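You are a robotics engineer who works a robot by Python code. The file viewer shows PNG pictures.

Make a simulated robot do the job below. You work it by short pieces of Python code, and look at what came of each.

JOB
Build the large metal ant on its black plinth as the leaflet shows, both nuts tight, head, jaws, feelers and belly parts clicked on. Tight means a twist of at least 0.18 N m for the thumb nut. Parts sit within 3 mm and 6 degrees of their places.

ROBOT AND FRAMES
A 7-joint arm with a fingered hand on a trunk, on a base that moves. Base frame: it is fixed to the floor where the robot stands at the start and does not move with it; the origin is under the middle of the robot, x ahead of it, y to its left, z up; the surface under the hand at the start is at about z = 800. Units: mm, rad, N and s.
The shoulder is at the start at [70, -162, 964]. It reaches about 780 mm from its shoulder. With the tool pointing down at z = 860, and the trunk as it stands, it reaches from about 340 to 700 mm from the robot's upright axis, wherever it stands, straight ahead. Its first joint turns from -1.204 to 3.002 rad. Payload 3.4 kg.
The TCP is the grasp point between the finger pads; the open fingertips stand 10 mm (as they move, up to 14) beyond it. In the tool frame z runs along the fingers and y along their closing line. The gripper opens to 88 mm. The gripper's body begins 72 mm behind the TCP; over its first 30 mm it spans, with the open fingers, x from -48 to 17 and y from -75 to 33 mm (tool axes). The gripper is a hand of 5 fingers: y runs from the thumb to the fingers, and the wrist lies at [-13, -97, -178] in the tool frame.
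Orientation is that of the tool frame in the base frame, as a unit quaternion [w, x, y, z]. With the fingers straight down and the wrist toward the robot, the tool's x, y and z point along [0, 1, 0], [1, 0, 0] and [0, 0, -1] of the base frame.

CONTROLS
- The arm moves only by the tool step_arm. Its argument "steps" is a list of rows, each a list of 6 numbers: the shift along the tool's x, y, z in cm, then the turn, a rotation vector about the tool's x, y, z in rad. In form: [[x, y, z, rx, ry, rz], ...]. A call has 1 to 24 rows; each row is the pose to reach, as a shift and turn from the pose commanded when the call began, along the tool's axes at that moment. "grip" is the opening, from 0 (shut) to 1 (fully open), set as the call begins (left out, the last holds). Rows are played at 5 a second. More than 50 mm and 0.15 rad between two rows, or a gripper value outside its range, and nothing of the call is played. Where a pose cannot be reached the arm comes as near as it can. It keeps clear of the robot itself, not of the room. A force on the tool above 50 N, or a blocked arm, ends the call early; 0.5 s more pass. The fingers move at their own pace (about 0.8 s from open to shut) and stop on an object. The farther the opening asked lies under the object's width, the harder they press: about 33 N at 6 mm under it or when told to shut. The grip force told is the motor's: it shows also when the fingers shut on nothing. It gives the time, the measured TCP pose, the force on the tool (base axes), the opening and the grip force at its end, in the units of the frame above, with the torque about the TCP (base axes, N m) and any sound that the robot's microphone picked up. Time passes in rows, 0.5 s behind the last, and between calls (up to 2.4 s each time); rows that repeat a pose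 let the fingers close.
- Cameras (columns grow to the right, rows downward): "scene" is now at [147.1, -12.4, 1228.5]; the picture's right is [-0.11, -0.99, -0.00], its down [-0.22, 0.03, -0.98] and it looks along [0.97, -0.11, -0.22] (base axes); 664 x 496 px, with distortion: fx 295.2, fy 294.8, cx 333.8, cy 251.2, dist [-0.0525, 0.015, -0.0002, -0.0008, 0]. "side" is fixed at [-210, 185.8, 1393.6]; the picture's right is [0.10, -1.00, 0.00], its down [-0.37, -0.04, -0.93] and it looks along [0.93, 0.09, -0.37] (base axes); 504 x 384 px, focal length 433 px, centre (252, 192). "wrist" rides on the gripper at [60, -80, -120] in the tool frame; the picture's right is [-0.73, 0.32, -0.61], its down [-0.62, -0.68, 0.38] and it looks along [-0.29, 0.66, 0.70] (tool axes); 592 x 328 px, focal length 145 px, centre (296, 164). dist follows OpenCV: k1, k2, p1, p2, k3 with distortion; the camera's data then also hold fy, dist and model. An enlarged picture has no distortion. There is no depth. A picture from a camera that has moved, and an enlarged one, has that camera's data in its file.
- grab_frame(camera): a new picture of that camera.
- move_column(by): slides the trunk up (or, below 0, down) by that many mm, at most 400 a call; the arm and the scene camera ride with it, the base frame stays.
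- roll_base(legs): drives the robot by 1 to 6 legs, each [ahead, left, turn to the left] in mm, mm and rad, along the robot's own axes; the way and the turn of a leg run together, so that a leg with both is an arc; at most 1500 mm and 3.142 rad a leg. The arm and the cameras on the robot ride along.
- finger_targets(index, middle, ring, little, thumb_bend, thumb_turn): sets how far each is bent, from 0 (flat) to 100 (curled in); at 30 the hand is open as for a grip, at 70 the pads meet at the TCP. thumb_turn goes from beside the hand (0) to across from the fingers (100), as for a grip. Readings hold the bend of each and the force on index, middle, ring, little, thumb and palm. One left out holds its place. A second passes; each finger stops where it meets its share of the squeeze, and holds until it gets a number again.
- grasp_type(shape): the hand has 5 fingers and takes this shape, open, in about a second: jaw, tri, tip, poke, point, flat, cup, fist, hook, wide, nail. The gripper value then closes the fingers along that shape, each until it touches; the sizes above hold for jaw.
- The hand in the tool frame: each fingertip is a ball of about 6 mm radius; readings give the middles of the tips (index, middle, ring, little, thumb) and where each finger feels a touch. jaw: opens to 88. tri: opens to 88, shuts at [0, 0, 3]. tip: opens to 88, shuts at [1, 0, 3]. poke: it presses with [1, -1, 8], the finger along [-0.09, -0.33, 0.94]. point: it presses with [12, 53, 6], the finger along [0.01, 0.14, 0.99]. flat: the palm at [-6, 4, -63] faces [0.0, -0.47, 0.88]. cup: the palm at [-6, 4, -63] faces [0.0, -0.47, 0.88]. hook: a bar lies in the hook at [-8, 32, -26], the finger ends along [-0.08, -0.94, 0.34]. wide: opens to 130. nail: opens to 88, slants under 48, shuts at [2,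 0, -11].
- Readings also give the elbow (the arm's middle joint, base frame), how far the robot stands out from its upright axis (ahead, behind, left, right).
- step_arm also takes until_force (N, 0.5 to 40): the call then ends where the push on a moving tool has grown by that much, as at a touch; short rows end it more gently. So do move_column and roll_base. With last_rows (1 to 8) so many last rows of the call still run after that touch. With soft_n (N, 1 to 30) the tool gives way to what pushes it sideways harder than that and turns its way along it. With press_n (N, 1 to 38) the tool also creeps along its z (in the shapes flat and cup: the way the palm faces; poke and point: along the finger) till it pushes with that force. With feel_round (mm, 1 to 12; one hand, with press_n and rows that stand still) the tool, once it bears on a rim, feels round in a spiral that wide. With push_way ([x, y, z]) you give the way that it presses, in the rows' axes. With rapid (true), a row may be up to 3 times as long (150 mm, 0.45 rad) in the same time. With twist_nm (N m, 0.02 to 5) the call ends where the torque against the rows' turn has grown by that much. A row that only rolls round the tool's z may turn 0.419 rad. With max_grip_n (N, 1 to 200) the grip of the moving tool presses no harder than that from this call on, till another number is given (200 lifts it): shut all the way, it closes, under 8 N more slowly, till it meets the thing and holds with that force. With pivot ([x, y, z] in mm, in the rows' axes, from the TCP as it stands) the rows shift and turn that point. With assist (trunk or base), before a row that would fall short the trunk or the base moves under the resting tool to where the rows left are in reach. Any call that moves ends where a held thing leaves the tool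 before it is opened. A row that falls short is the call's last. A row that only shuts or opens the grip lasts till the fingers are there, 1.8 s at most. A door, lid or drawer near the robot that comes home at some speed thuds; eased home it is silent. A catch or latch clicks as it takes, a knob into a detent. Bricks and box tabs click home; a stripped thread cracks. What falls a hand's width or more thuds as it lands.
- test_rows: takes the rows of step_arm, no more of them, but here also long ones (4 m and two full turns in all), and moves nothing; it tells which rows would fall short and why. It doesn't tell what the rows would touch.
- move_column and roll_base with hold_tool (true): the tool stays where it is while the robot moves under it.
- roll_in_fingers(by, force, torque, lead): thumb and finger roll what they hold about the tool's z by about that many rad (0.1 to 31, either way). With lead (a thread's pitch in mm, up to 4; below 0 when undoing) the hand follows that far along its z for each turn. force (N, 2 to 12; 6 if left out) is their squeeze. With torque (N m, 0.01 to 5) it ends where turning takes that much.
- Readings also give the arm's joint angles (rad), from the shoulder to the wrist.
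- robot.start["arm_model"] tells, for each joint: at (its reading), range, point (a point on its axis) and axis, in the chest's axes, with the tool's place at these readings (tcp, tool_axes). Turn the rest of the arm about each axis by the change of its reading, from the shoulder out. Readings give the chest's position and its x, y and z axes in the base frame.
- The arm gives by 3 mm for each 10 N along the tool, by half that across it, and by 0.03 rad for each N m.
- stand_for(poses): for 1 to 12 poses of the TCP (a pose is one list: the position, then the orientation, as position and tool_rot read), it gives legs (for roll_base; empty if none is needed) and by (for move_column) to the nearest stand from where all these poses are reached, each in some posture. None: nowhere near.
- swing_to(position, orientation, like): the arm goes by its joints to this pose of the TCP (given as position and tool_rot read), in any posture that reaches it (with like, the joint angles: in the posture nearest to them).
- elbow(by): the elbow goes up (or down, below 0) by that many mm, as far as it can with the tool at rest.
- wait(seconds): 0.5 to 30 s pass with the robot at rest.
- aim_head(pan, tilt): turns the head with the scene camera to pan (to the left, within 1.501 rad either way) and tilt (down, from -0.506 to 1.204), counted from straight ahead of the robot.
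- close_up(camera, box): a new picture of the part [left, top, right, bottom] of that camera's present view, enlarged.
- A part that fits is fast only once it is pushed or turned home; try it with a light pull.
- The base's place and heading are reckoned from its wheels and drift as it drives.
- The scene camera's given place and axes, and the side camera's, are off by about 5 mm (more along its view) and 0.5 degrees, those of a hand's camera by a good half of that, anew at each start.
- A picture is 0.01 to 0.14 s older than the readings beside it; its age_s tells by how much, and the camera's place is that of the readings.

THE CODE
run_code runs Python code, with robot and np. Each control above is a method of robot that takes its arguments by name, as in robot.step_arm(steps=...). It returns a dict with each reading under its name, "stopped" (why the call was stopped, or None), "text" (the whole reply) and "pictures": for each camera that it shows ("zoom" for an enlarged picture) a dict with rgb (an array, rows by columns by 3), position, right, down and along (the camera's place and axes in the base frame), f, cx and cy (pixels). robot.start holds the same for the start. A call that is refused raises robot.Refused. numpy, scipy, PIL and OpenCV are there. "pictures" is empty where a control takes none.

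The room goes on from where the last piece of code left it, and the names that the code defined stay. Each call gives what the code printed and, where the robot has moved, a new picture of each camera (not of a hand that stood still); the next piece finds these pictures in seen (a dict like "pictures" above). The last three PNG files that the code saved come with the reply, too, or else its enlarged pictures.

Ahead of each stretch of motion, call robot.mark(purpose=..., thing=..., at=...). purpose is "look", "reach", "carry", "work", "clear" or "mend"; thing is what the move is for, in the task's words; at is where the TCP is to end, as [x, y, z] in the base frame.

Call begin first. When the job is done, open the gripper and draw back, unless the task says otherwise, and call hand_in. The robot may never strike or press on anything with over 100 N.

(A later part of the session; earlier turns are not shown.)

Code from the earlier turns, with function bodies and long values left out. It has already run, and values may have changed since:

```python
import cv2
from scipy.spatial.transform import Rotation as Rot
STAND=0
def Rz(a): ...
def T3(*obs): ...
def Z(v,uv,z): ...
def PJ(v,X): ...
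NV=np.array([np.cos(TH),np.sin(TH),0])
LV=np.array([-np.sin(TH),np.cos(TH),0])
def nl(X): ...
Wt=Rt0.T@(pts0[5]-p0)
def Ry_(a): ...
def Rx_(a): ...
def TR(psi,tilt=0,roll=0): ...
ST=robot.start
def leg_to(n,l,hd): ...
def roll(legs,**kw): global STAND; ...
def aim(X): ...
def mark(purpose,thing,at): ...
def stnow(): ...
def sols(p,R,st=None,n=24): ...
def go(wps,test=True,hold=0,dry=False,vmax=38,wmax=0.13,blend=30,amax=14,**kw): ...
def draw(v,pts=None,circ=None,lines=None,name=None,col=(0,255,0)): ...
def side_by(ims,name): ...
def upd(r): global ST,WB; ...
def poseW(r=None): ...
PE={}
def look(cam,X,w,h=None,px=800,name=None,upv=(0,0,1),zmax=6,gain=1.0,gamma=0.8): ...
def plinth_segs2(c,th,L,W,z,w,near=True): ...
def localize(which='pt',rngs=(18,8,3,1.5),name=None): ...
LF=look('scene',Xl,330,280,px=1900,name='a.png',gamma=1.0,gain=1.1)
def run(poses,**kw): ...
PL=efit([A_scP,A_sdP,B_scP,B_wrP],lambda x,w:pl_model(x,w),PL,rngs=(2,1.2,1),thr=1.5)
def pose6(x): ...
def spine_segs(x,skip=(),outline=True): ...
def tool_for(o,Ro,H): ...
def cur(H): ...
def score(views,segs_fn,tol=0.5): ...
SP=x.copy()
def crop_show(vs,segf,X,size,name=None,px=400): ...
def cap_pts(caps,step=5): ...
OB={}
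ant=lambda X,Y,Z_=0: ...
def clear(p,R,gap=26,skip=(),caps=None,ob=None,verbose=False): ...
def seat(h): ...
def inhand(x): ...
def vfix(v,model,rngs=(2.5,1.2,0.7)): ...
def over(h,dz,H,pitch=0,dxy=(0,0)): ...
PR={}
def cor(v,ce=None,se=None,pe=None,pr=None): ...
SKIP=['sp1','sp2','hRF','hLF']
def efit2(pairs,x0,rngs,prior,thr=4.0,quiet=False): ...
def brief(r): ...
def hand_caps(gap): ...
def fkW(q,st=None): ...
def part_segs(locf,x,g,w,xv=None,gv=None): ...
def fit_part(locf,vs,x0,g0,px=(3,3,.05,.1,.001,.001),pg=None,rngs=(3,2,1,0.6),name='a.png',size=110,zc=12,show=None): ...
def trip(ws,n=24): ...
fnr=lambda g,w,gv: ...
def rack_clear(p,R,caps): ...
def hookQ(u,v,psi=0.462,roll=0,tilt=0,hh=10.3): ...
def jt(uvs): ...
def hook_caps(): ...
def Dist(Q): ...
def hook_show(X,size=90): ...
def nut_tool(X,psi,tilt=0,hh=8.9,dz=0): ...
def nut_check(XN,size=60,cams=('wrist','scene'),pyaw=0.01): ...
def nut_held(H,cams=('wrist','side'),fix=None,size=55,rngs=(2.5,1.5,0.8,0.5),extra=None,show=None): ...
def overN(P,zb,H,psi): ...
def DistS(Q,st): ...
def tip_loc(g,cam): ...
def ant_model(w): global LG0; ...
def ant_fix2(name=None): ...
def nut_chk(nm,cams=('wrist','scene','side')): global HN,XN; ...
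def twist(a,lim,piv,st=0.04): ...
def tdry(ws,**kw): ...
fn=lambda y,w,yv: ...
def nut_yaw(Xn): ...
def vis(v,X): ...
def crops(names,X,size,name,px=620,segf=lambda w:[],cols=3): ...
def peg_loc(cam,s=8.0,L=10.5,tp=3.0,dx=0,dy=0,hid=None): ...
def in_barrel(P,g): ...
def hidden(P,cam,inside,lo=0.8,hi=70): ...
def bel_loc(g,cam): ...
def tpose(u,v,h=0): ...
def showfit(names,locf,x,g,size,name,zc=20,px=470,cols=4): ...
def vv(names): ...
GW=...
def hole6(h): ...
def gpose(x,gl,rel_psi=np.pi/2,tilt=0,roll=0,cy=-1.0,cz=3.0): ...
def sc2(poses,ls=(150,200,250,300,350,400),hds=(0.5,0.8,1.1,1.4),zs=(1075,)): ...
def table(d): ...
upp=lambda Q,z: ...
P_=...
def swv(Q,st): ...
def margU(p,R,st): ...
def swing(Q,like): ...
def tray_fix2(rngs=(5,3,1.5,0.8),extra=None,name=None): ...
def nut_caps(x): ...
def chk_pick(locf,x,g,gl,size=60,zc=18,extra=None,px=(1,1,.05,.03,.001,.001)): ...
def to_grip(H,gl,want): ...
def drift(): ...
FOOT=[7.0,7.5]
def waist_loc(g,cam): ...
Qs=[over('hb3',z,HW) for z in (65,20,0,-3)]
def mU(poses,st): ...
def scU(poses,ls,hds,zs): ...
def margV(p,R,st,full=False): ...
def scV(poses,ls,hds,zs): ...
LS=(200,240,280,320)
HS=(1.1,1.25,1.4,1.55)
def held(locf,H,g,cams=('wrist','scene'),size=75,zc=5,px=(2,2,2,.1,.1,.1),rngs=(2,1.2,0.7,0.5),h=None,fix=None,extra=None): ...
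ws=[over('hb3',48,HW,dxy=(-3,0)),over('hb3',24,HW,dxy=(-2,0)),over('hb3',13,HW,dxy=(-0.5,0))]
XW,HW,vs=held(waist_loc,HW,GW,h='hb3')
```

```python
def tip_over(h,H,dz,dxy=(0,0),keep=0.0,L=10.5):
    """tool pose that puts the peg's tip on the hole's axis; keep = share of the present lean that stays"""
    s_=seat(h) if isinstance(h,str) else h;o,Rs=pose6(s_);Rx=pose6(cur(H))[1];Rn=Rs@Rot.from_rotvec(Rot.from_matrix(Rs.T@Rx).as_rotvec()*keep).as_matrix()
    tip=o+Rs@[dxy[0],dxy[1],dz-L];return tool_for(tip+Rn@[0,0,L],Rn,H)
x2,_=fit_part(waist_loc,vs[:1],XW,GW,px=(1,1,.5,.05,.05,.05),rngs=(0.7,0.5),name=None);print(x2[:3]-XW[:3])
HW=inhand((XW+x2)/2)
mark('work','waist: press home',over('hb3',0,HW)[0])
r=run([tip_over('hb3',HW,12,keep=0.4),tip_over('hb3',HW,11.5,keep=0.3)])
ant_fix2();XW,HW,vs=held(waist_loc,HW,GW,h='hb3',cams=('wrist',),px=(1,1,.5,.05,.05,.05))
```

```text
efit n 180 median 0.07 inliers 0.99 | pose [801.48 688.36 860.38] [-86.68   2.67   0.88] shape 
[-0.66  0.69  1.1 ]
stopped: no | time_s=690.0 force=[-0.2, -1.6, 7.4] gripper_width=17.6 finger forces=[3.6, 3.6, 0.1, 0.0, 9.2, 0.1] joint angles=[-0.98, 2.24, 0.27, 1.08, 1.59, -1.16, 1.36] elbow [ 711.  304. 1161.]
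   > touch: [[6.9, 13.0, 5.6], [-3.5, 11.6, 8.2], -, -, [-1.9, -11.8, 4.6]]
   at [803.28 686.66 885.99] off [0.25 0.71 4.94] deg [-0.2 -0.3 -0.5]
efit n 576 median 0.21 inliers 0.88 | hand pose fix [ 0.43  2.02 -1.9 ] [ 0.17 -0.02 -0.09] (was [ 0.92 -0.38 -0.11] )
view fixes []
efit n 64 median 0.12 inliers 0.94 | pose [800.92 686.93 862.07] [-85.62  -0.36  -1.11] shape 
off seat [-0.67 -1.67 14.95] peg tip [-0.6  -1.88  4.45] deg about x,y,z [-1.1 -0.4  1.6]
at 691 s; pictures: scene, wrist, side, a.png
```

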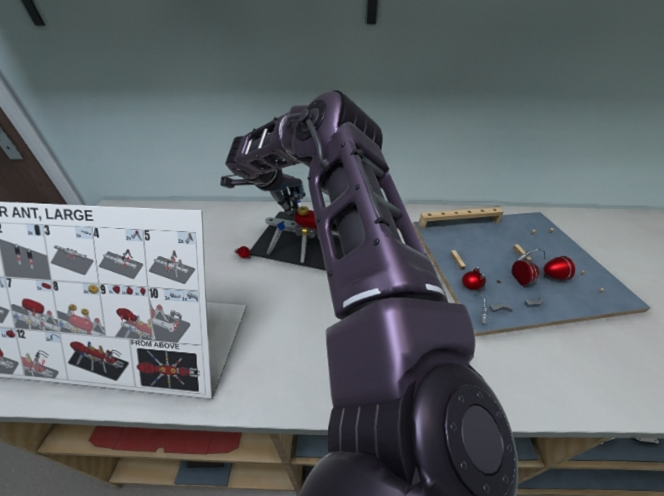

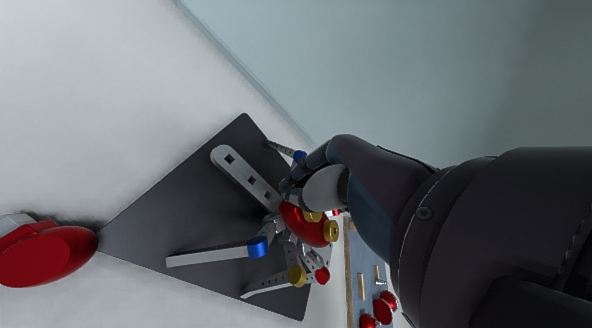

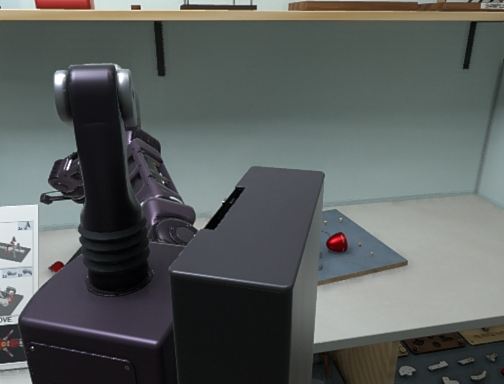

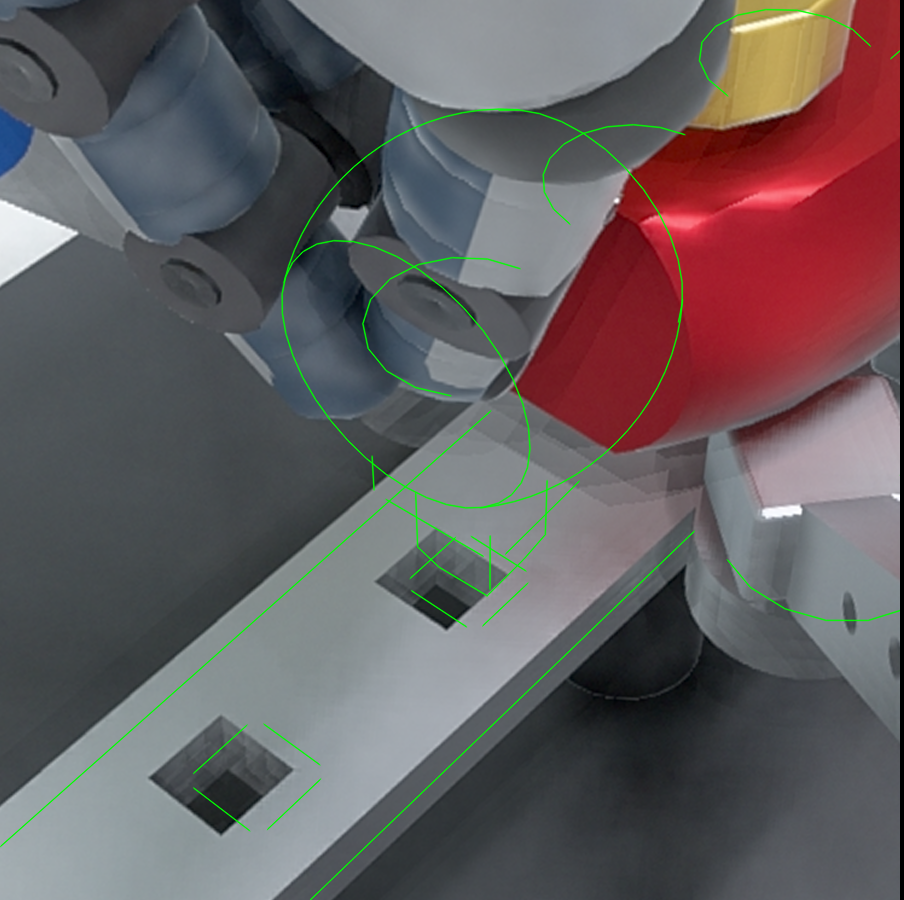

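```python
print(ST['text'])
kk=tuple(np.round(ST['position'],0))+(STAND,);PE.pop(kk,None);PR.pop(kk,None)
b=robot.grab_frame(camera='scene')['pictures']['scene']
v=look('scene',[715,775,815],200,150,px=1000,gamma=0.7)
v2=look('wrist',[715,775,815],200,150,px=1000,gamma=0.7)
side_by([v['rgb'],v2['rgb']],'a.png')
```

```text
time_s: 690.0
position: [827.1, 659.8, 886.1]
tool_rot: [0.09, 0.699, 0.702, -0.1]
force: [-0.2, -1.6, 7.4]
ft_torque: [-0.02, 0.11, -0.02]
gripper_width: 17.6
finger_force: 13.8
shape: tri
bend: [65.0, 65.0, 100.0, 100.0, 62.0, 100.0]
finger forces: [3.6, 3.6, 0.1, 0.0, 9.2, 0.1]
fingertips: [[7.0, 13.4, 2.0], [-6.9, 12.2, 2.5], [-20.9, -4.0, -55.0], [-31.1, -3.7, -58.3], [-2.9, -11.9, 1.4]]
touch: [[6.9, 13.0, 5.6], [-3.5, 11.6, 8.2], -, -, [-1.9, -11.8, 4.6]]
joint angles: [-0.983, 2.236, 0.272, 1.077, 1.592, -1.164, 1.363]
elbow: [610.5, 477.7, 1161.0]
joints allow a turn about the tool's z of: [0.349, -1.396]
trunk travel left (down, up): [-561.0, 379.0]
robot x, y, heading: [171.2, 313.0, 1.383]
stands out: [557.0, 261.0, 261.0, 629.0]
chest position: [173.0, 310.4, 1074.5]
chest axes: [[0.1823, 0.9833, 0.0006], [-0.9833, 0.1823, 0.0011], [0.0009, -0.0008, 1.0]]
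head pan, tilt: [-1.103, 0.717]
at 691 s; pictures: a.png
```

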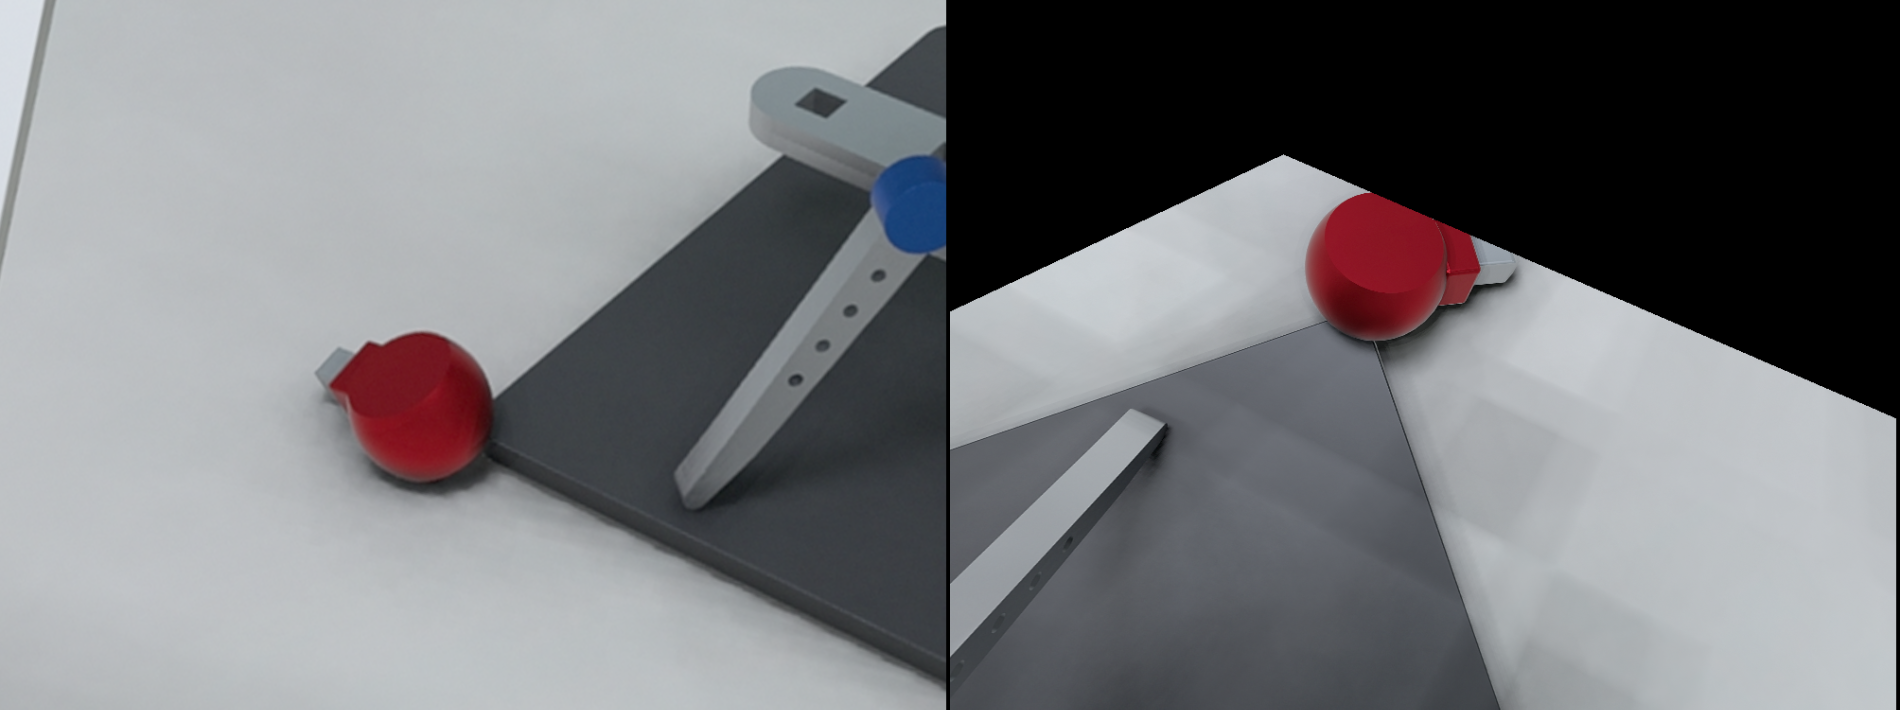

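```python
ant_fix2(name='b.png')
vS=look('scene',[715,775,815],260,200,px=1500,gamma=0.7);print(vfix(vS,lambda w:ant_model(w)+plinth_segs2(PL[:2],*PL[2:],w,False)))
vW=look('wrist',[715,775,815],200,150,px=1000,gamma=0.7)
def find_red(v):
    a=v['rgb'].astype(float);m=((a[...,0]>1.8*a[...,1])&(a[...,0]>50)).astype(np.uint8);n,lab,st,cen=cv2.connectedComponentsWithStats(m);c=PJ(v,np.array([[705,765,815.]]))[0]
    i=1+np.argmin([np.linalg.norm(cen[j]-c)+(1e4 if st[j,4]<800 else 0) for j in range(1,n)]);return cen[i]
C0=T3((vS,find_red(vS)),(vW,find_red(vW)));print(C0, Z(vS,find_red(vS),815))
C0=np.array(C0[0] if isinstance(C0,tuple) else C0)
def x6(o,Rm): return np.concatenate([o,Rot.from_matrix(Rm).as_euler('ZYX')])
# local frame for the fit, free of gimbal lock: R = R0 * small turn
def lying(hd,tl):
    zl=np.array([np.cos(hd)*np.cos(tl),np.sin(hd)*np.cos(tl),np.sin(tl)]);yl=np.cross(zl,[0,0,1.]);yl/=np.linalg.norm(yl);return np.column_stack([np.cross(yl,zl),yl,zl])
R0=lying(-1.5,0.3);o=C0-R0@[0,0,19]
crop_show([vS,vW],lambda w:part_segs(waist_loc,x6(o,R0),GW,w),C0,70,'a.png',px=900)
```

```text
efit n 575 median 0.21 inliers 0.88 | hand pose fix [ 0.42  2.04 -1.9 ] [ 0.17 -0.01 -0.08] (was [ 0.92 -0.38 -0.11] )
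[-0.74  0.99]
(array([697.  , 775.12, 812.71]), [2.41, 2.41]) [696.06 771.16 815.  ]
at 691 s; pictures: b.png, a.png
```

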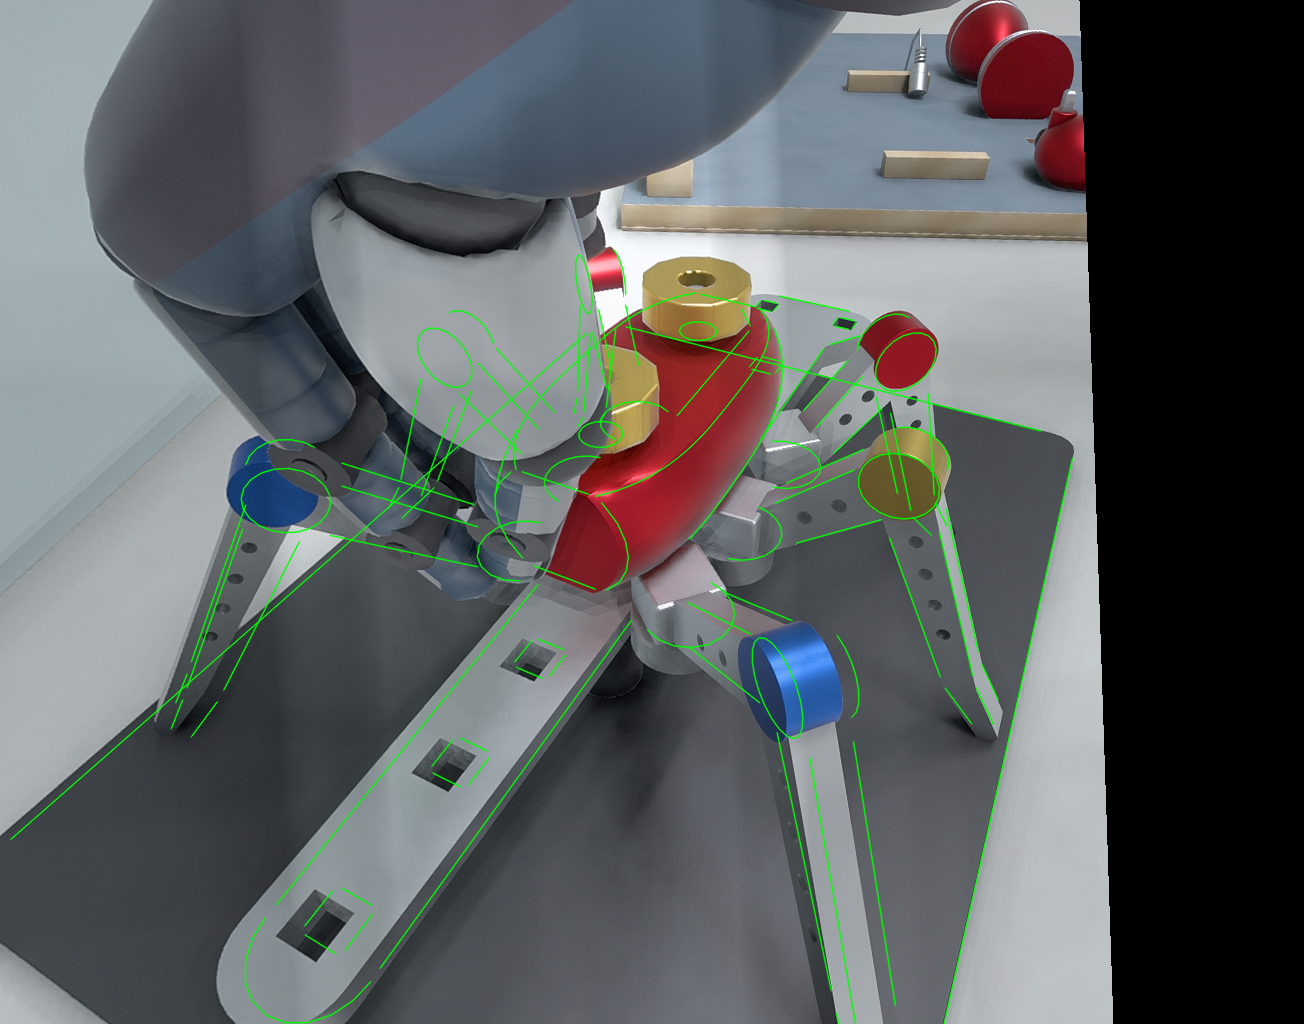

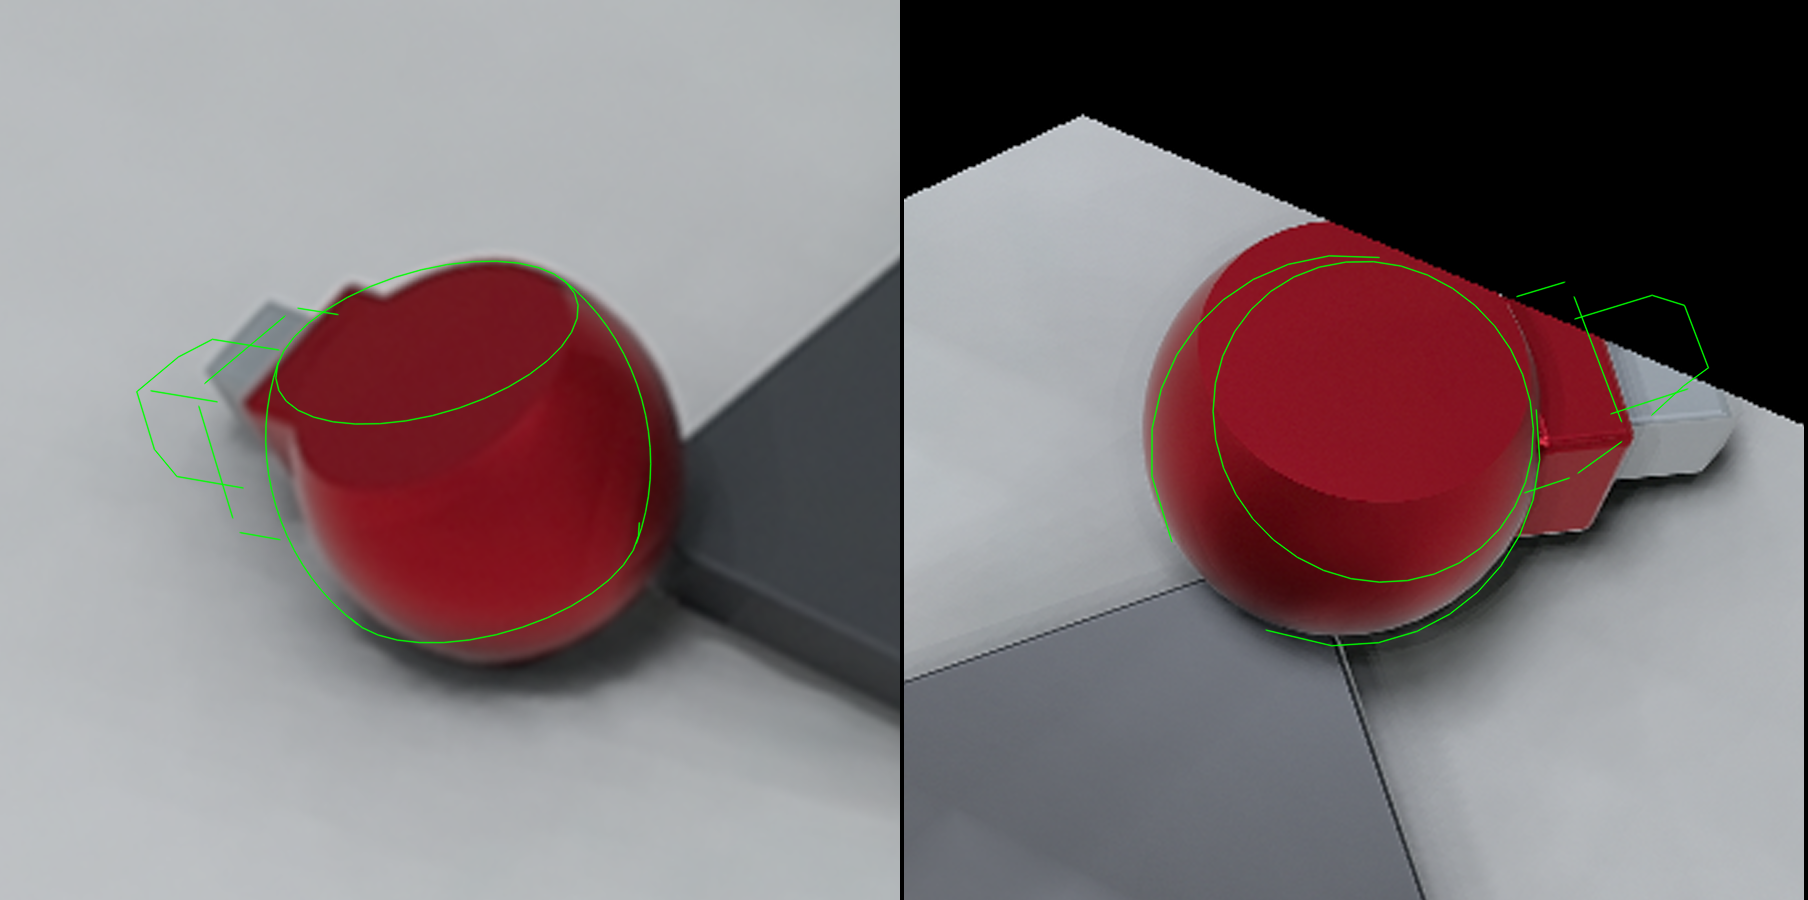

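```python
r=upd(robot.wait(seconds=0.5));brief(r);print(r['fingertips'],poseW()[0])
ant_fix2(name='b.png')
vS=look('scene',[715,775,815],260,200,px=1500,gamma=0.7);print(vfix(vS,lambda w:ant_model(w)+plinth_segs2(PL[:2],*PL[2:],w,False)))
vW=look('wrist',[715,775,815],200,150,px=1000,gamma=0.7)
C0=T3((vS,find_red(vS)),(vW,find_red(vW)));print(C0);C0=C0[0]
def fit_free(locf,vs,o,R0,g,rngs=(3,2,1,0.6),pp=(3,3,3,.3,.3,.3),quiet=False):
    mk=lambda y:x6(y[:3],R0@Rot.from_rotvec(y[3:]).as_matrix())
    fn=lambda y,w,yv:part_segs(locf,mk(y),g,w,mk(yv))
    y=efit2([(v,fn) for v in vs],np.concatenate([o,[0,0,0]]),rngs,pp,quiet=quiet);return mk(y),score(vs,lambda w:fn(y,w,y),0.25)
res_=[]
for hd in (-1.5,-1.8,-2.1):
  for tl in (0.2,0.45):
    for ro in (-0.3,0,0.3):
        R0=lying(hd,tl)@Rz(ro);x,s_=fit_free(waist_loc,[vS,vW],C0-R0@[0,0,19],R0,GW,quiet=True);res_.append((s_,x))
res_.sort(key=lambda a:-a[0]);print([round(a[0],2) for a in res_]);XWl=res_[0][1];o,Ro=pose6(XWl);print(o,o+Ro@[0,0,19.8],Ro)
crop_show([vS,vW],lambda w:part_segs(waist_loc,XWl,GW,w),C0,70,'a.png',px=900)
```

```text
stopped: no | time_s=691.9 force=[0.5, 0.9, 0.0] gripper_width=0.0 finger forces=[0.0, 0.0, 0.1, 0.0, 0.0, 0.1] joint angles=[-0.99, 2.23, 0.27, 1.08, 1.59, -1.16, 1.37] elbow [ 711.  307. 1160.]
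   > mean force: [0.98, 2.2, -1.15]
[[5.8, -2.2, 1.7], [-7.5, -7.9, -1.7], [-20.9, -6.3, -51.3], [-29.5, -6.2, -55.4], [1.1, 15.7, -5.2]] [804.11 686.24 881.23]
efit n 949 median 0.17 inliers 0.88 | hand pose fix [-0.27  1.08 -0.1 ] [ 0.1   0.17 -0.03] (was [-0.07  1.07 -0.37] )
[ 0.42 -0.11]
(array([696.67, 773.85, 814.91]), [0.63, 0.63])
[np.int64(175), np.int64(174), np.int64(172), np.int64(171), np.int64(163), np.int64(151), np.int64(129), np.int64(121), np.int64(117), np.int64(111), np.int64(104), np.int64(81), np.int64(78), np.int64(72), np.int64(66), np.int64(66), np.int64(57), np.int64(56)]
[699.55 790.8  809.78] [696.22 772.11 815.4 ] [[-0.34 -0.93 -0.17]
 [ 0.33  0.05 -0.94]
 [ 0.88 -0.37  0.28]]
at 694 s; pictures: scene, wrist, side, b.png, a.png
```

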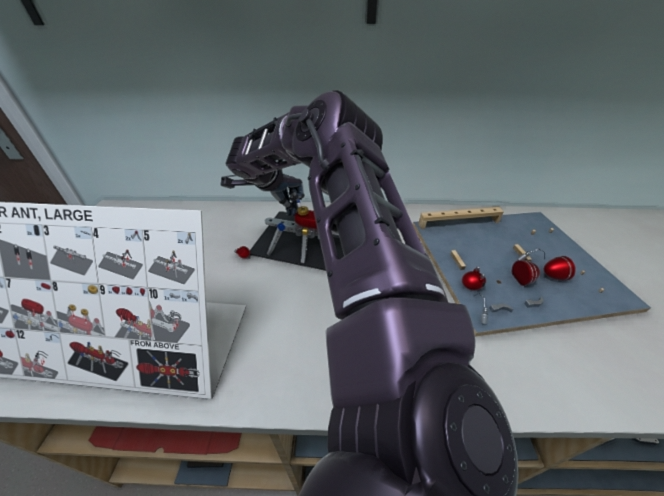

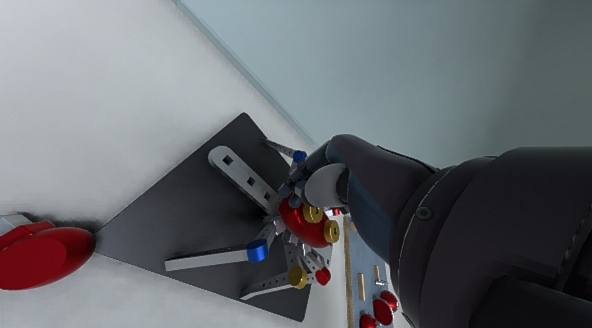

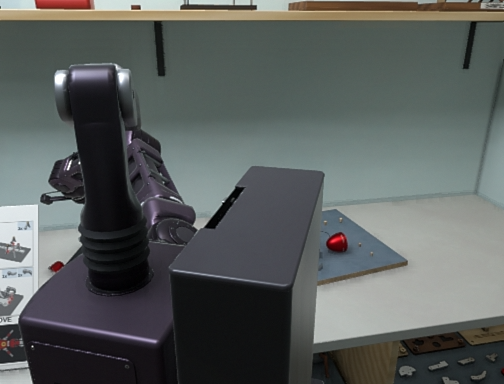

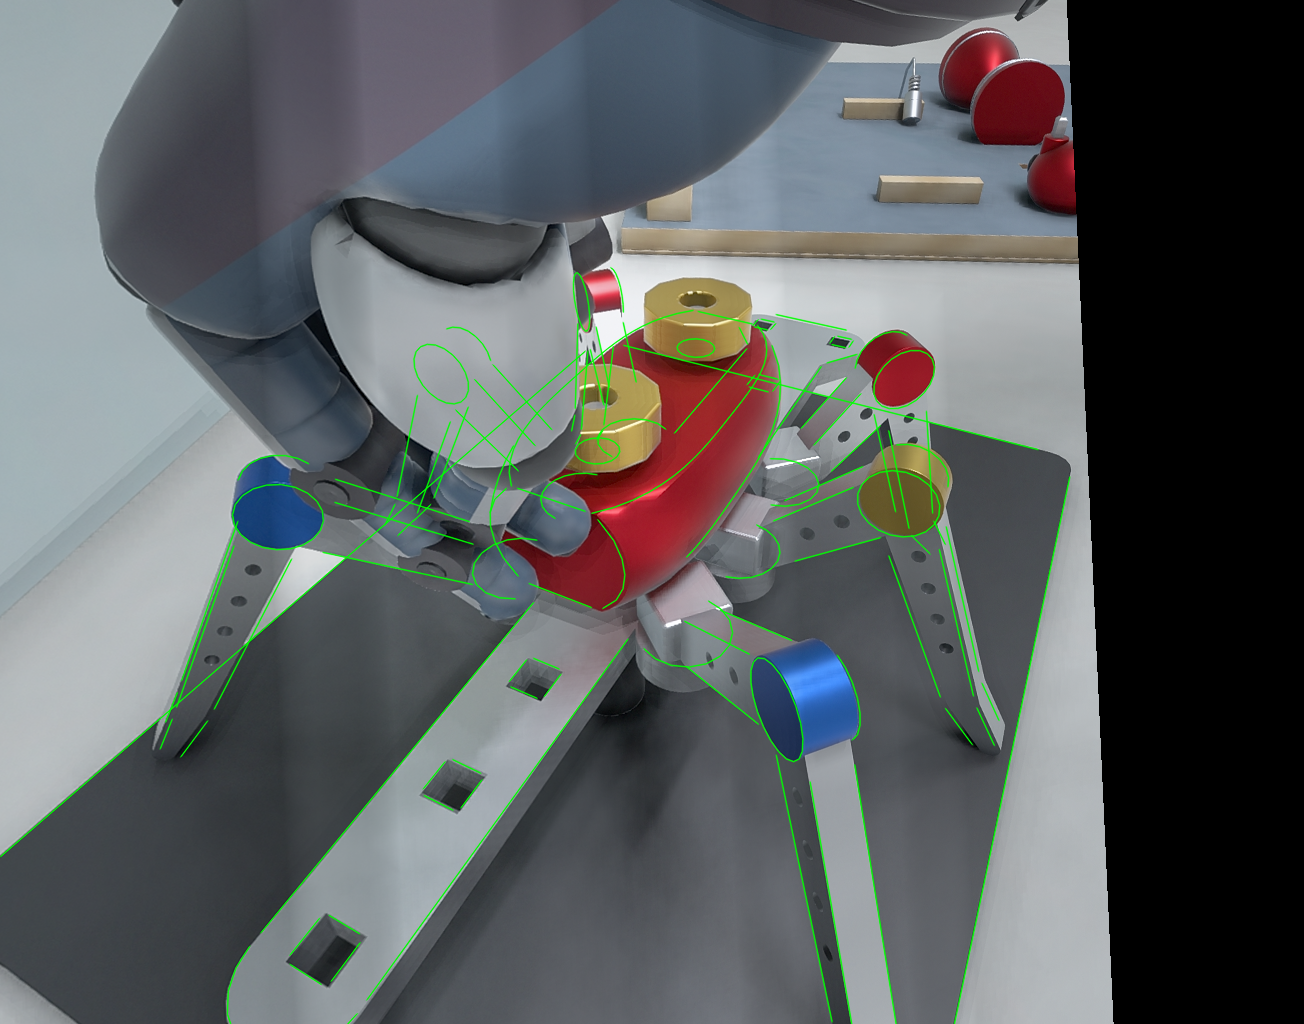

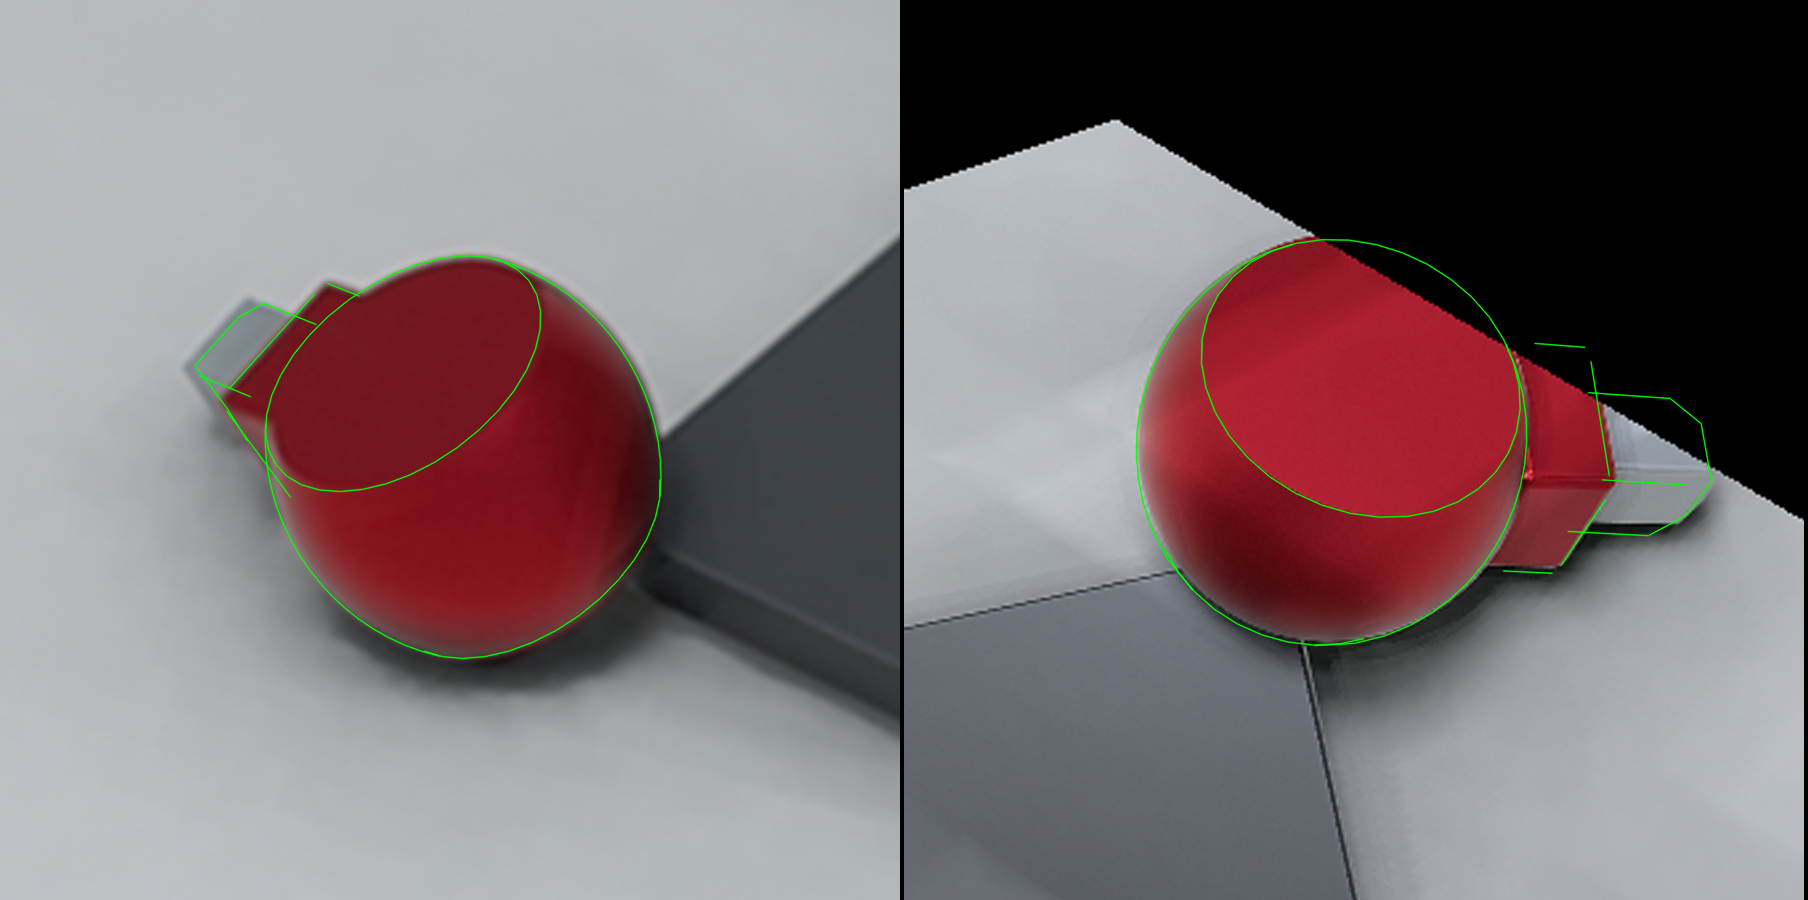

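```python
print('last in-hand centre',HW[0]+HW[1]@[0,0,19.8])
b=robot.grab_frame(camera='scene')['pictures']['scene']
vL=look('scene',NV*620+LV*500+[0,0,900],420,420,px=900,gamma=0.7)
E=lambda n,l,z:NV*n+LV*l+[0,0,z]
im=draw(vL,lines=[np.array([E(540,492,803),E(640,492,1080)]),np.array([E(540,492,803),E(730,492,803)])]);side_by([im],'a.png')
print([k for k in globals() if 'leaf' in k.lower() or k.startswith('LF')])
print([(k,[(np.round(a).tolist(),np.round(b).tolist(),c) for a,b,c in OB[k]]) for k in ('B1','B2')])
```

```text
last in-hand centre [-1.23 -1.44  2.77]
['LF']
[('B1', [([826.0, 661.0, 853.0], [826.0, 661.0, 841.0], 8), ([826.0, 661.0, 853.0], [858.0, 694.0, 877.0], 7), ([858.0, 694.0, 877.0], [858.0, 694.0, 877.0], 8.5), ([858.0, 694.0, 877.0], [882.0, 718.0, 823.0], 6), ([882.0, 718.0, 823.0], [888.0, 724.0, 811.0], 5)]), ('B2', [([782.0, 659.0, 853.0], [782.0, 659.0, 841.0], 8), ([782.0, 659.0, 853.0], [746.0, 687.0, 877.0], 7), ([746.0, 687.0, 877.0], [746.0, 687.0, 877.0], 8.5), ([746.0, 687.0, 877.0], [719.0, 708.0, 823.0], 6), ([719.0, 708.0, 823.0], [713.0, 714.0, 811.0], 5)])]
at 694 s; pictures: a.png
```

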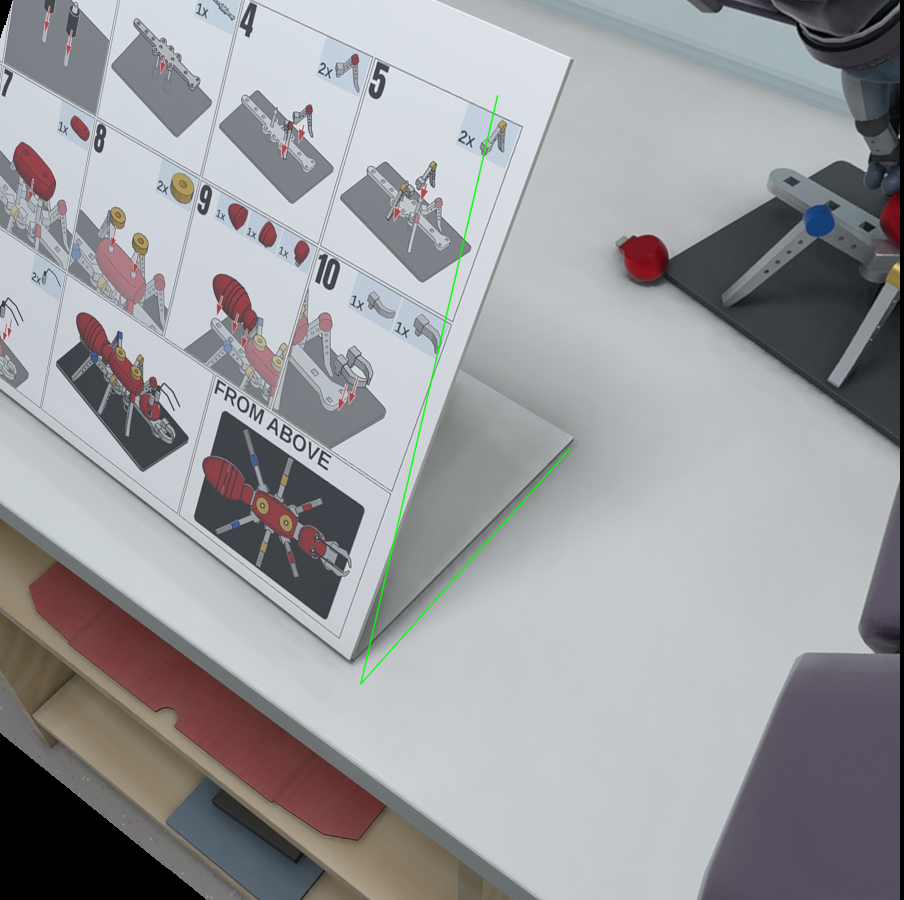

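```python
w=cor(vL)
def ray(w,uv): d=w['along']+w['right']*(uv[0]-w['cx'])/w['f']+w['down']*(uv[1]-w['cy'])/w['f'];return w['position'],d/np.linalg.norm(d)
print(nl(Z(vL,(352,660),806)),nl(Z(vL,(574,440),806)))
o_,d_=ray(w,(572,58));t=(497-o_@LV)/(d_@LV);print(nl(o_+t*d_))
print(nl(T3((vL,(572,58)),(LF,(1777,508)))[0]))
TOP=nl(o_+t*d_)
OB['leaf']=[(E(550,497+k,803),E(TOP[0],497+k,TOP[2]),3) for k in (0,25,50,75,100)]+[(E(550,497,804),E(732,494,804),2)]
OB['plinth']=[(np.array([x_,y_,805.]),np.array([x_+(0 if 0 else 0),y_,805.]),1) for x_,y_ in []] or OB['leaf'][:1]
del OB['plinth']
def arm_clear(Q,st=None,key='leaf'):
    out=[]
    s=[x for x in sols(*Q,st or stnow(),36) if x[1][5]<0 and x[1][1]>1.6 and x[2][2]>950]
    if not s: return None
    Qp,rq=cap_pts(OB[key])
    for m,q,e,D in s:
        P,R_,pts=fkW(q,st);Pp,rp=cap_pts([(pts[3],pts[5],48),(pts[1],pts[3],55)]);out.append((round(float(m),2),round(float((np.linalg.norm(Pp[:,None]-Qp[None],axis=2)-rp[:,None]-rq[None]).min()))))
    return max(out),min(o[1] for o in out)
SHAPE='tip';o,Ro=pose6(XWl);C=o+Ro@[0,0,19.8]
def floor_cl(Q,gap):
    P,r_=cap_pts(hand_caps(gap));P=P@Q[1].T+Q[0];loc=(P[:,:2]-PL[:2])@Rz(PL[3] if abs(PL[3])<4 else 0)[:2,:2]
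    return round(float((P[:,2]-r_).min()-803),1)
print(PL)
for roll_share in (0,0.5,1):
  for tl in (0.4,0.55,0.7):
    yh=np.cross(Ro[:,2],[0,0,1.]);yh/=np.linalg.norm(yh);yh*=np.sign(yh[0]);yl=Ro[:,1]*np.sign(Ro[0,1]);y=yh*(1-roll_share)+yl*roll_share;y/=np.linalg.norm(y)
    z0=np.array([0,0,-1.]);z0-=y*(z0@y);z0/=np.linalg.norm(z0);Rt=np.column_stack([np.cross(y,z0),y,z0])@Ry_(tl);Q=(C-Rt@[0.2,0.3,2.6],Rt)
    H=(Rt.T@(o-Q[0]),Rt.T@Ro);best=None
    for flip in (0,np.pi):
        s_=seat('hb3').copy();s_[3]+=flip;Qp=tool_for(*pose6(s_),H);psi=np.arctan2(Qp[1][1,1],Qp[1][0,1])
        if abs(psi)<1.2: break
    print(roll_share,tl,'pick',floor_cl(Q,48),[c for c in clear(*Q,48,skip=('posts',),verbose=True) if c[1]!='floor'][:2],margV(*Q,stnow()),arm_clear(Q),'| place flip',round(flip),'psi %.2f'%psi,'lean',round(np.degrees(np.arccos(-Qp[1][2,2]))),clear(*Qp,40,skip=('posts',),verbose=True)[:2],margV(*Qp,stnow()),Dist(Qp))
```

```text
[546.42 502.48 806.  ] [734.4  492.15 806.  ]
[ 697.9   497.   1064.96]
[ 695.6   495.38 1065.19]
[805.86 631.07  -1.52 279.3  194.05 808.83]
0 0.4 pick 4.0 [(6.1, 'B2'), (50.0, 'spine')] 0.15 ((0.14, 21), -1) | place flip 3 psi -0.35 lean 51 [(-1.3, 'B1'), (1.0, 'thorax')] -1 649
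0 0.55 pick 4.0 [(1.1, 'B2'), (50.6, 'spine')] 0.08 ((0.08, 39), 10) | place flip 3 psi -0.35 lean 42 [(-0.2, 'B1'), (1.1, 'thorax')] -1 629
0 0.7 pick 4.1 [(-2.4, 'B2'), (51.4, 'spine')] 0.15 ((0.15, 34), 23) | place flip 3 psi -0.35 lean 33 [(0.6, 'B1'), (1.2, 'thorax')] -1 607
0.5 0.4 pick -0.6 [(10.1, 'B2'), (45.4, 'leaf')] 0.09 ((0.07, 13), 2) | place flip 3 psi -0.15 lean 50 [(3.0, 'B1'), (4.8, 'thorax')] -1 620
0.5 0.55 pick -0.6 [(3.4, 'B2'), (46.0, 'leaf')] 0.03 ((0.03, 5), 5) | place flip 3 psi -0.15 lean 42 [(3.0, 'B1'), (4.9, 'thorax')] -1 601
0.5 0.7 pick -0.5 [(-2.6, 'B2'), (53.3, 'leaf')] 0.08 ((0.08, 32), 20) | place flip 3 psi -0.15 lean 33 [(3.2, 'B1'), (5.0, 'thorax')] -1 581
1 0.4 pick -5.0 [(13.7, 'B2'), (40.3, 'leaf')] 0.01 None | place flip 3 psi 0.05 lean 49 [(6.0, 'B2'), (7.4, 'B1')] -1 587
1 0.55 pick -4.9 [(6.0, 'B2'), (43.9, 'leaf')] 0.02 ((0.02, 4), 4) | place flip 3 psi 0.05 lean 41 [(6.0, 'B2'), (7.4, 'B1')] -1 570
1 0.7 pick -4.9 [(-1.3, 'B2'), (39.3, 'leaf')] 0.0 ((0.0, 21), 21) | place flip 3 psi 0.05 lean 32 [(6.0, 'B2'), (7.1, 'B1')] -1 553
at 694 s; pictures: none, as the robot has not moved
```

```python
SHAPE='tip'
OBa={k:OB[k] for k in ('B1','B2','Y1','Y2','thorax','nutR','spine','leaf')}
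OBa['thorax']=[(ant(-29,y_,25),ant(29,y_,25),13) for y_ in (-3,3)]+[(ant(-39,y_,z_),ant(-36,y_,z_),3) for y_ in (-9,0,9) for z_ in (16,25,34)]
OBa['spine']=[(ant(-127,y_,-4),ant(110,y_,-4),4) for y_ in (-6.5,0,6.5)]
OBP={k:cap_pts(c) for k,c in OBa.items()};OBall=(np.vstack([a for a,_ in OBP.values()]),np.concatenate([b for _,b in OBP.values()]))
from scipy.spatial import cKDTree
HP={g:cap_pts(hand_caps(g)) for g in (38,46)}
def fast_clear(Q,gap,ob=OBall):
    P,r_=HP[gap];P=P@Q[1].T+Q[0];m=np.linalg.norm(ob[0]-Q[0],axis=1)<300
    d=(np.linalg.norm(P[:,None]-ob[0][m][None],axis=2)-r_[:,None]-ob[1][m][None]).min()
    L=(P[:,:2]-PL[:2])@Rz(PL[2])[:2,:2];onp=(np.abs(L[:,0])<PL[3]/2+r_*.6)&(np.abs(L[:,1])<PL[4]/2+r_*.6)
    return float(min(d,(P[:,2]-r_-np.where(onp,809,803)).min()))
cands=[]
for psi in np.arange(-0.3,1.0,0.1):
  for ro in np.arange(-0.5,0.51,0.1):
    for tl in np.arange(0.1,0.91,0.1):
        Rt=TR(psi)@Rx_(ro)@Ry_(tl);yl=Ro.T@Rt[:,1]
        if abs(yl[0])>0.42 or abs(yl[2])>0.66: continue
        Q=(C-Rt@[0.2,0.3,2.6],Rt);c1=fast_clear(Q,46)
        if c1<1.0: continue
        H=(Rt.T@(o-Q[0]),Rt.T@Ro);s_=seat('hb3').copy();s_[3]+=np.pi;Qp=tool_for(*pose6(s_),H);c2=fast_clear(Qp,38)
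        cands.append((psi,ro,tl,c1,c2,Q,Qp,yl))
print(len(cands),sum(c[4]>1.5 for c in cands))
for c in sorted(cands,key=lambda c:-min(c[3],c[4]))[:14]: print(np.round(c[:5],2),np.round(c[7],2),'wrist pick',nl(c[5][0]+c[5][1]@Wt).round(),'place',nl(c[6][0]+c[6][1]@Wt).round())
```

```text
100 30
[ 0.3  -0.    0.1   3.99  1.81] [-0.22 -0.87 -0.44] wrist pick [793. 506. 994.] place [999. 588. 986.]
[-0.3  -0.1   0.8   1.81  4.82] [-0.33 -0.93  0.15] wrist pick [723. 483. 922.] place [ 907.  552. 1016.]
[-0.3  -0.1   0.7   1.76  4.75] [-0.33 -0.93  0.15] wrist pick [729. 494. 935.] place [ 917.  565. 1008.]
[-0.3  -0.1   0.6   1.72  4.69] [-0.33 -0.93  0.15] wrist pick [735. 506. 947.] place [927. 577. 998.]
[-0.2  -0.1   0.6   1.72  3.15] [-0.3  -0.95  0.05] wrist pick [739. 491. 947.] place [ 933.  568. 1009.]
[-0.3  -0.1   0.5   1.69  4.6 ] [-0.33 -0.93  0.15] wrist pick [743. 519. 957.] place [936. 588. 987.]
[-0.2  -0.1   0.5   1.69  2.78] [-0.3  -0.95  0.05] wrist pick [745. 504. 957.] place [941. 580. 998.]
[-0.3  -0.1   0.4   1.67  3.96] [-0.33 -0.93  0.15] wrist pick [751. 532. 966.] place [944. 598. 974.]
[-0.2  -0.1   0.4   1.67  2.43] [-0.3  -0.95  0.05] wrist pick [752. 518. 966.] place [948. 591. 986.]
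[ 0.   -0.1   0.1   1.67  2.1 ] [-0.25 -0.96 -0.14] wrist pick [772. 541. 983.] place [969. 606. 963.]
[ 0.1  -0.1   0.1   1.67  3.28] [-0.21 -0.95 -0.23] wrist pick [772. 529. 983.] place [972. 600. 973.]
[ 0.2  -0.1   0.1   1.67  4.92] [-0.17 -0.93 -0.32] wrist pick [773. 517. 983.] place [975. 594. 982.]
[ 0.3  -0.1   0.1   1.67  6.08] [-0.13 -0.9  -0.41] wrist pick [776. 506. 983.] place [980. 587. 991.]
[ 0.4  -0.1   0.1   1.67  3.94] [-0.09 -0.87 -0.49] wrist pick [779. 495. 983.] place [985. 581. 999.]
at 694 s; pictures: none, as the robot has not moved
```

```python
LP_,LR_=cap_pts(OB['leaf'])
def armq(Q,st,n=24):
    s=[x for x in sols(*Q,st,n) if x[1][5]<0 and x[1][1]>1.6 and x[2][2]>950 and x[1][2]>-1.9]
    if not s: return (-1,0,None)
    m,q,e,D=max(s,key=lambda x:x[0]);m=min(m,(571-D)/50);W=Q[0]+Q[1]@Wt;P=e+np.linspace(0,1,12)[:,None]*(W-e)
    return (round(float(m),2),round(float(np.linalg.norm(P[:,None]-LP_[None],axis=2).min()-50)),np.round(nl(e)))
good=[c for c in cands if c[4]>1.5]
sts=[(246,l,h,z) for l in (150,200,255,310,360,410) for h in (1.2,1.43,1.65,1.85) for z in (1000,1075,1160)]
out=[]
for i,c in enumerate(good):
    a={st:armq(c[5],st) for st in sts};b={st:armq(c[6],st) for st in sts};f=lambda t:min(t[0]/0.2,t[1]/45)
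    sa=max(a,key=lambda k:f(a[k]));sb=max(b,key=lambda k:f(b[k]));sab=max(sts,key=lambda k:min(f(a[k]),f(b[k])))
    out.append((min(f(a[sa]),f(b[sb])),i,sa,a[sa],sb,b[sb],sab,round(min(f(a[sab]),f(b[sab])),2)))
for t in sorted(out,key=lambda t:-t[0])[:12]: print(round(t[0],2),np.round(good[t[1]][:5],1),*t[2:])
```

```text
0.7 [-0.3 -0.1  0.7  1.8  4.8] (246, 410, 1.2, 1000) (0.14, 36, array([ 702.,  267., 1064.])) (246, 410, 1.85, 1160) (0.31, 41, array([ 716.,  509., 1167.])) (246, 410, 1.43, 1000) -0.02
0.6 [-0.3 -0.1  0.8  1.8  4.8] (246, 255, 1.43, 1000) (0.12, 32, array([ 694.,  322., 1127.])) (246, 410, 1.85, 1160) (0.42, 53, array([ 712.,  525., 1190.])) (246, 410, 1.65, 1160) 0.38
0.51 [-0.2 -0.1  0.6  1.7  3.1] (246, 150, 1.65, 1000) (0.2, 41, array([ 712.,  258., 1065.])) (246, 410, 1.65, 1075) (0.2, 23, array([ 712.,  516., 1141.])) (246, 410, 1.43, 1075) 0.0
0.42 [-0.3 -0.1  0.6  1.7  4.7] (246, 410, 1.2, 1000) (0.14, 32, array([ 704.,  275., 1068.])) (246, 410, 1.65, 1075) (0.17, 19, array([ 711.,  521., 1138.])) (246, 410, 1.65, 1000) -0.27
0.13 [-0.2 -0.1  0.5  1.7  2.8] (246, 255, 1.65, 1000) (0.23, 34, array([ 713.,  282., 1093.])) (246, 410, 1.65, 1075) (0.08, 6, array([ 719.,  503., 1116.])) (246, 410, 1.65, 1075) -0.47
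0.04 [-0.3 -0.1  0.5  1.7  4.6] (246, 255, 1.65, 1000) (0.14, 28, array([ 714.,  294., 1090.])) (246, 410, 1.65, 1075) (0.03, 2, array([ 719.,  507., 1111.])) (246, 410, 1.65, 1075) -0.56
-0.44 [ 0.1 -0.1  0.3  1.7  1.8] (246, 310, 1.2, 1000) (0.21, 43, array([ 707.,  275., 1105.])) (246, 410, 1.85, 1000) (0.01, -20, array([ 710.,  543., 1025.])) (246, 410, 1.85, 1000) -0.44
-0.56 [ 0.2 -0.1  0.4  1.7  1.6] (246, 255, 1.43, 1000) (0.4, 65, array([ 720.,  235., 1080.])) (246, 410, 1.65, 1000) (0.02, -25, array([ 715.,  520., 1045.])) (246, 410, 1.65, 1000) -0.56
-0.58 [-0.2 -0.1  0.4  1.7  2.4] (246, 310, 1.2, 1000) (0.12, 29, array([ 709.,  294., 1096.])) (246, 410, 1.85, 1075) (0.07, -26, array([ 710.,  545., 1086.])) (246, 410, 1.85, 1075) -0.58
-0.62 [-0.3 -0.1  0.3  1.7  3.3] (246, 255, 1.43, 1000) (0.15, 16, array([ 704.,  324., 1102.])) (246, 410, 1.85, 1000) (0.03, -28, array([ 703.,  564., 1032.])) (246, 410, 1.85, 1000) -0.62
-0.62 [-0.2 -0.1  0.3  1.7  2.1] (246, 310, 1.2, 1000) (0.1, 24, array([ 708.,  306., 1095.])) (246, 410, 1.85, 1000) (0.05, -28, array([ 704.,  561., 1037.])) (246, 410, 1.85, 1000) -0.62
-0.93 [-0.3 -0.1  0.4  1.7  4. ] (246, 360, 1.43, 1075) (0.15, 21, array([ 726.,  323., 1123.])) (246, 410, 1.85, 1000) (0.17, -42, array([ 695.,  580., 1054.])) (246, 410, 1.85, 1000) -0.93
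at 694 s; pictures: none, as the robot has not moved
```

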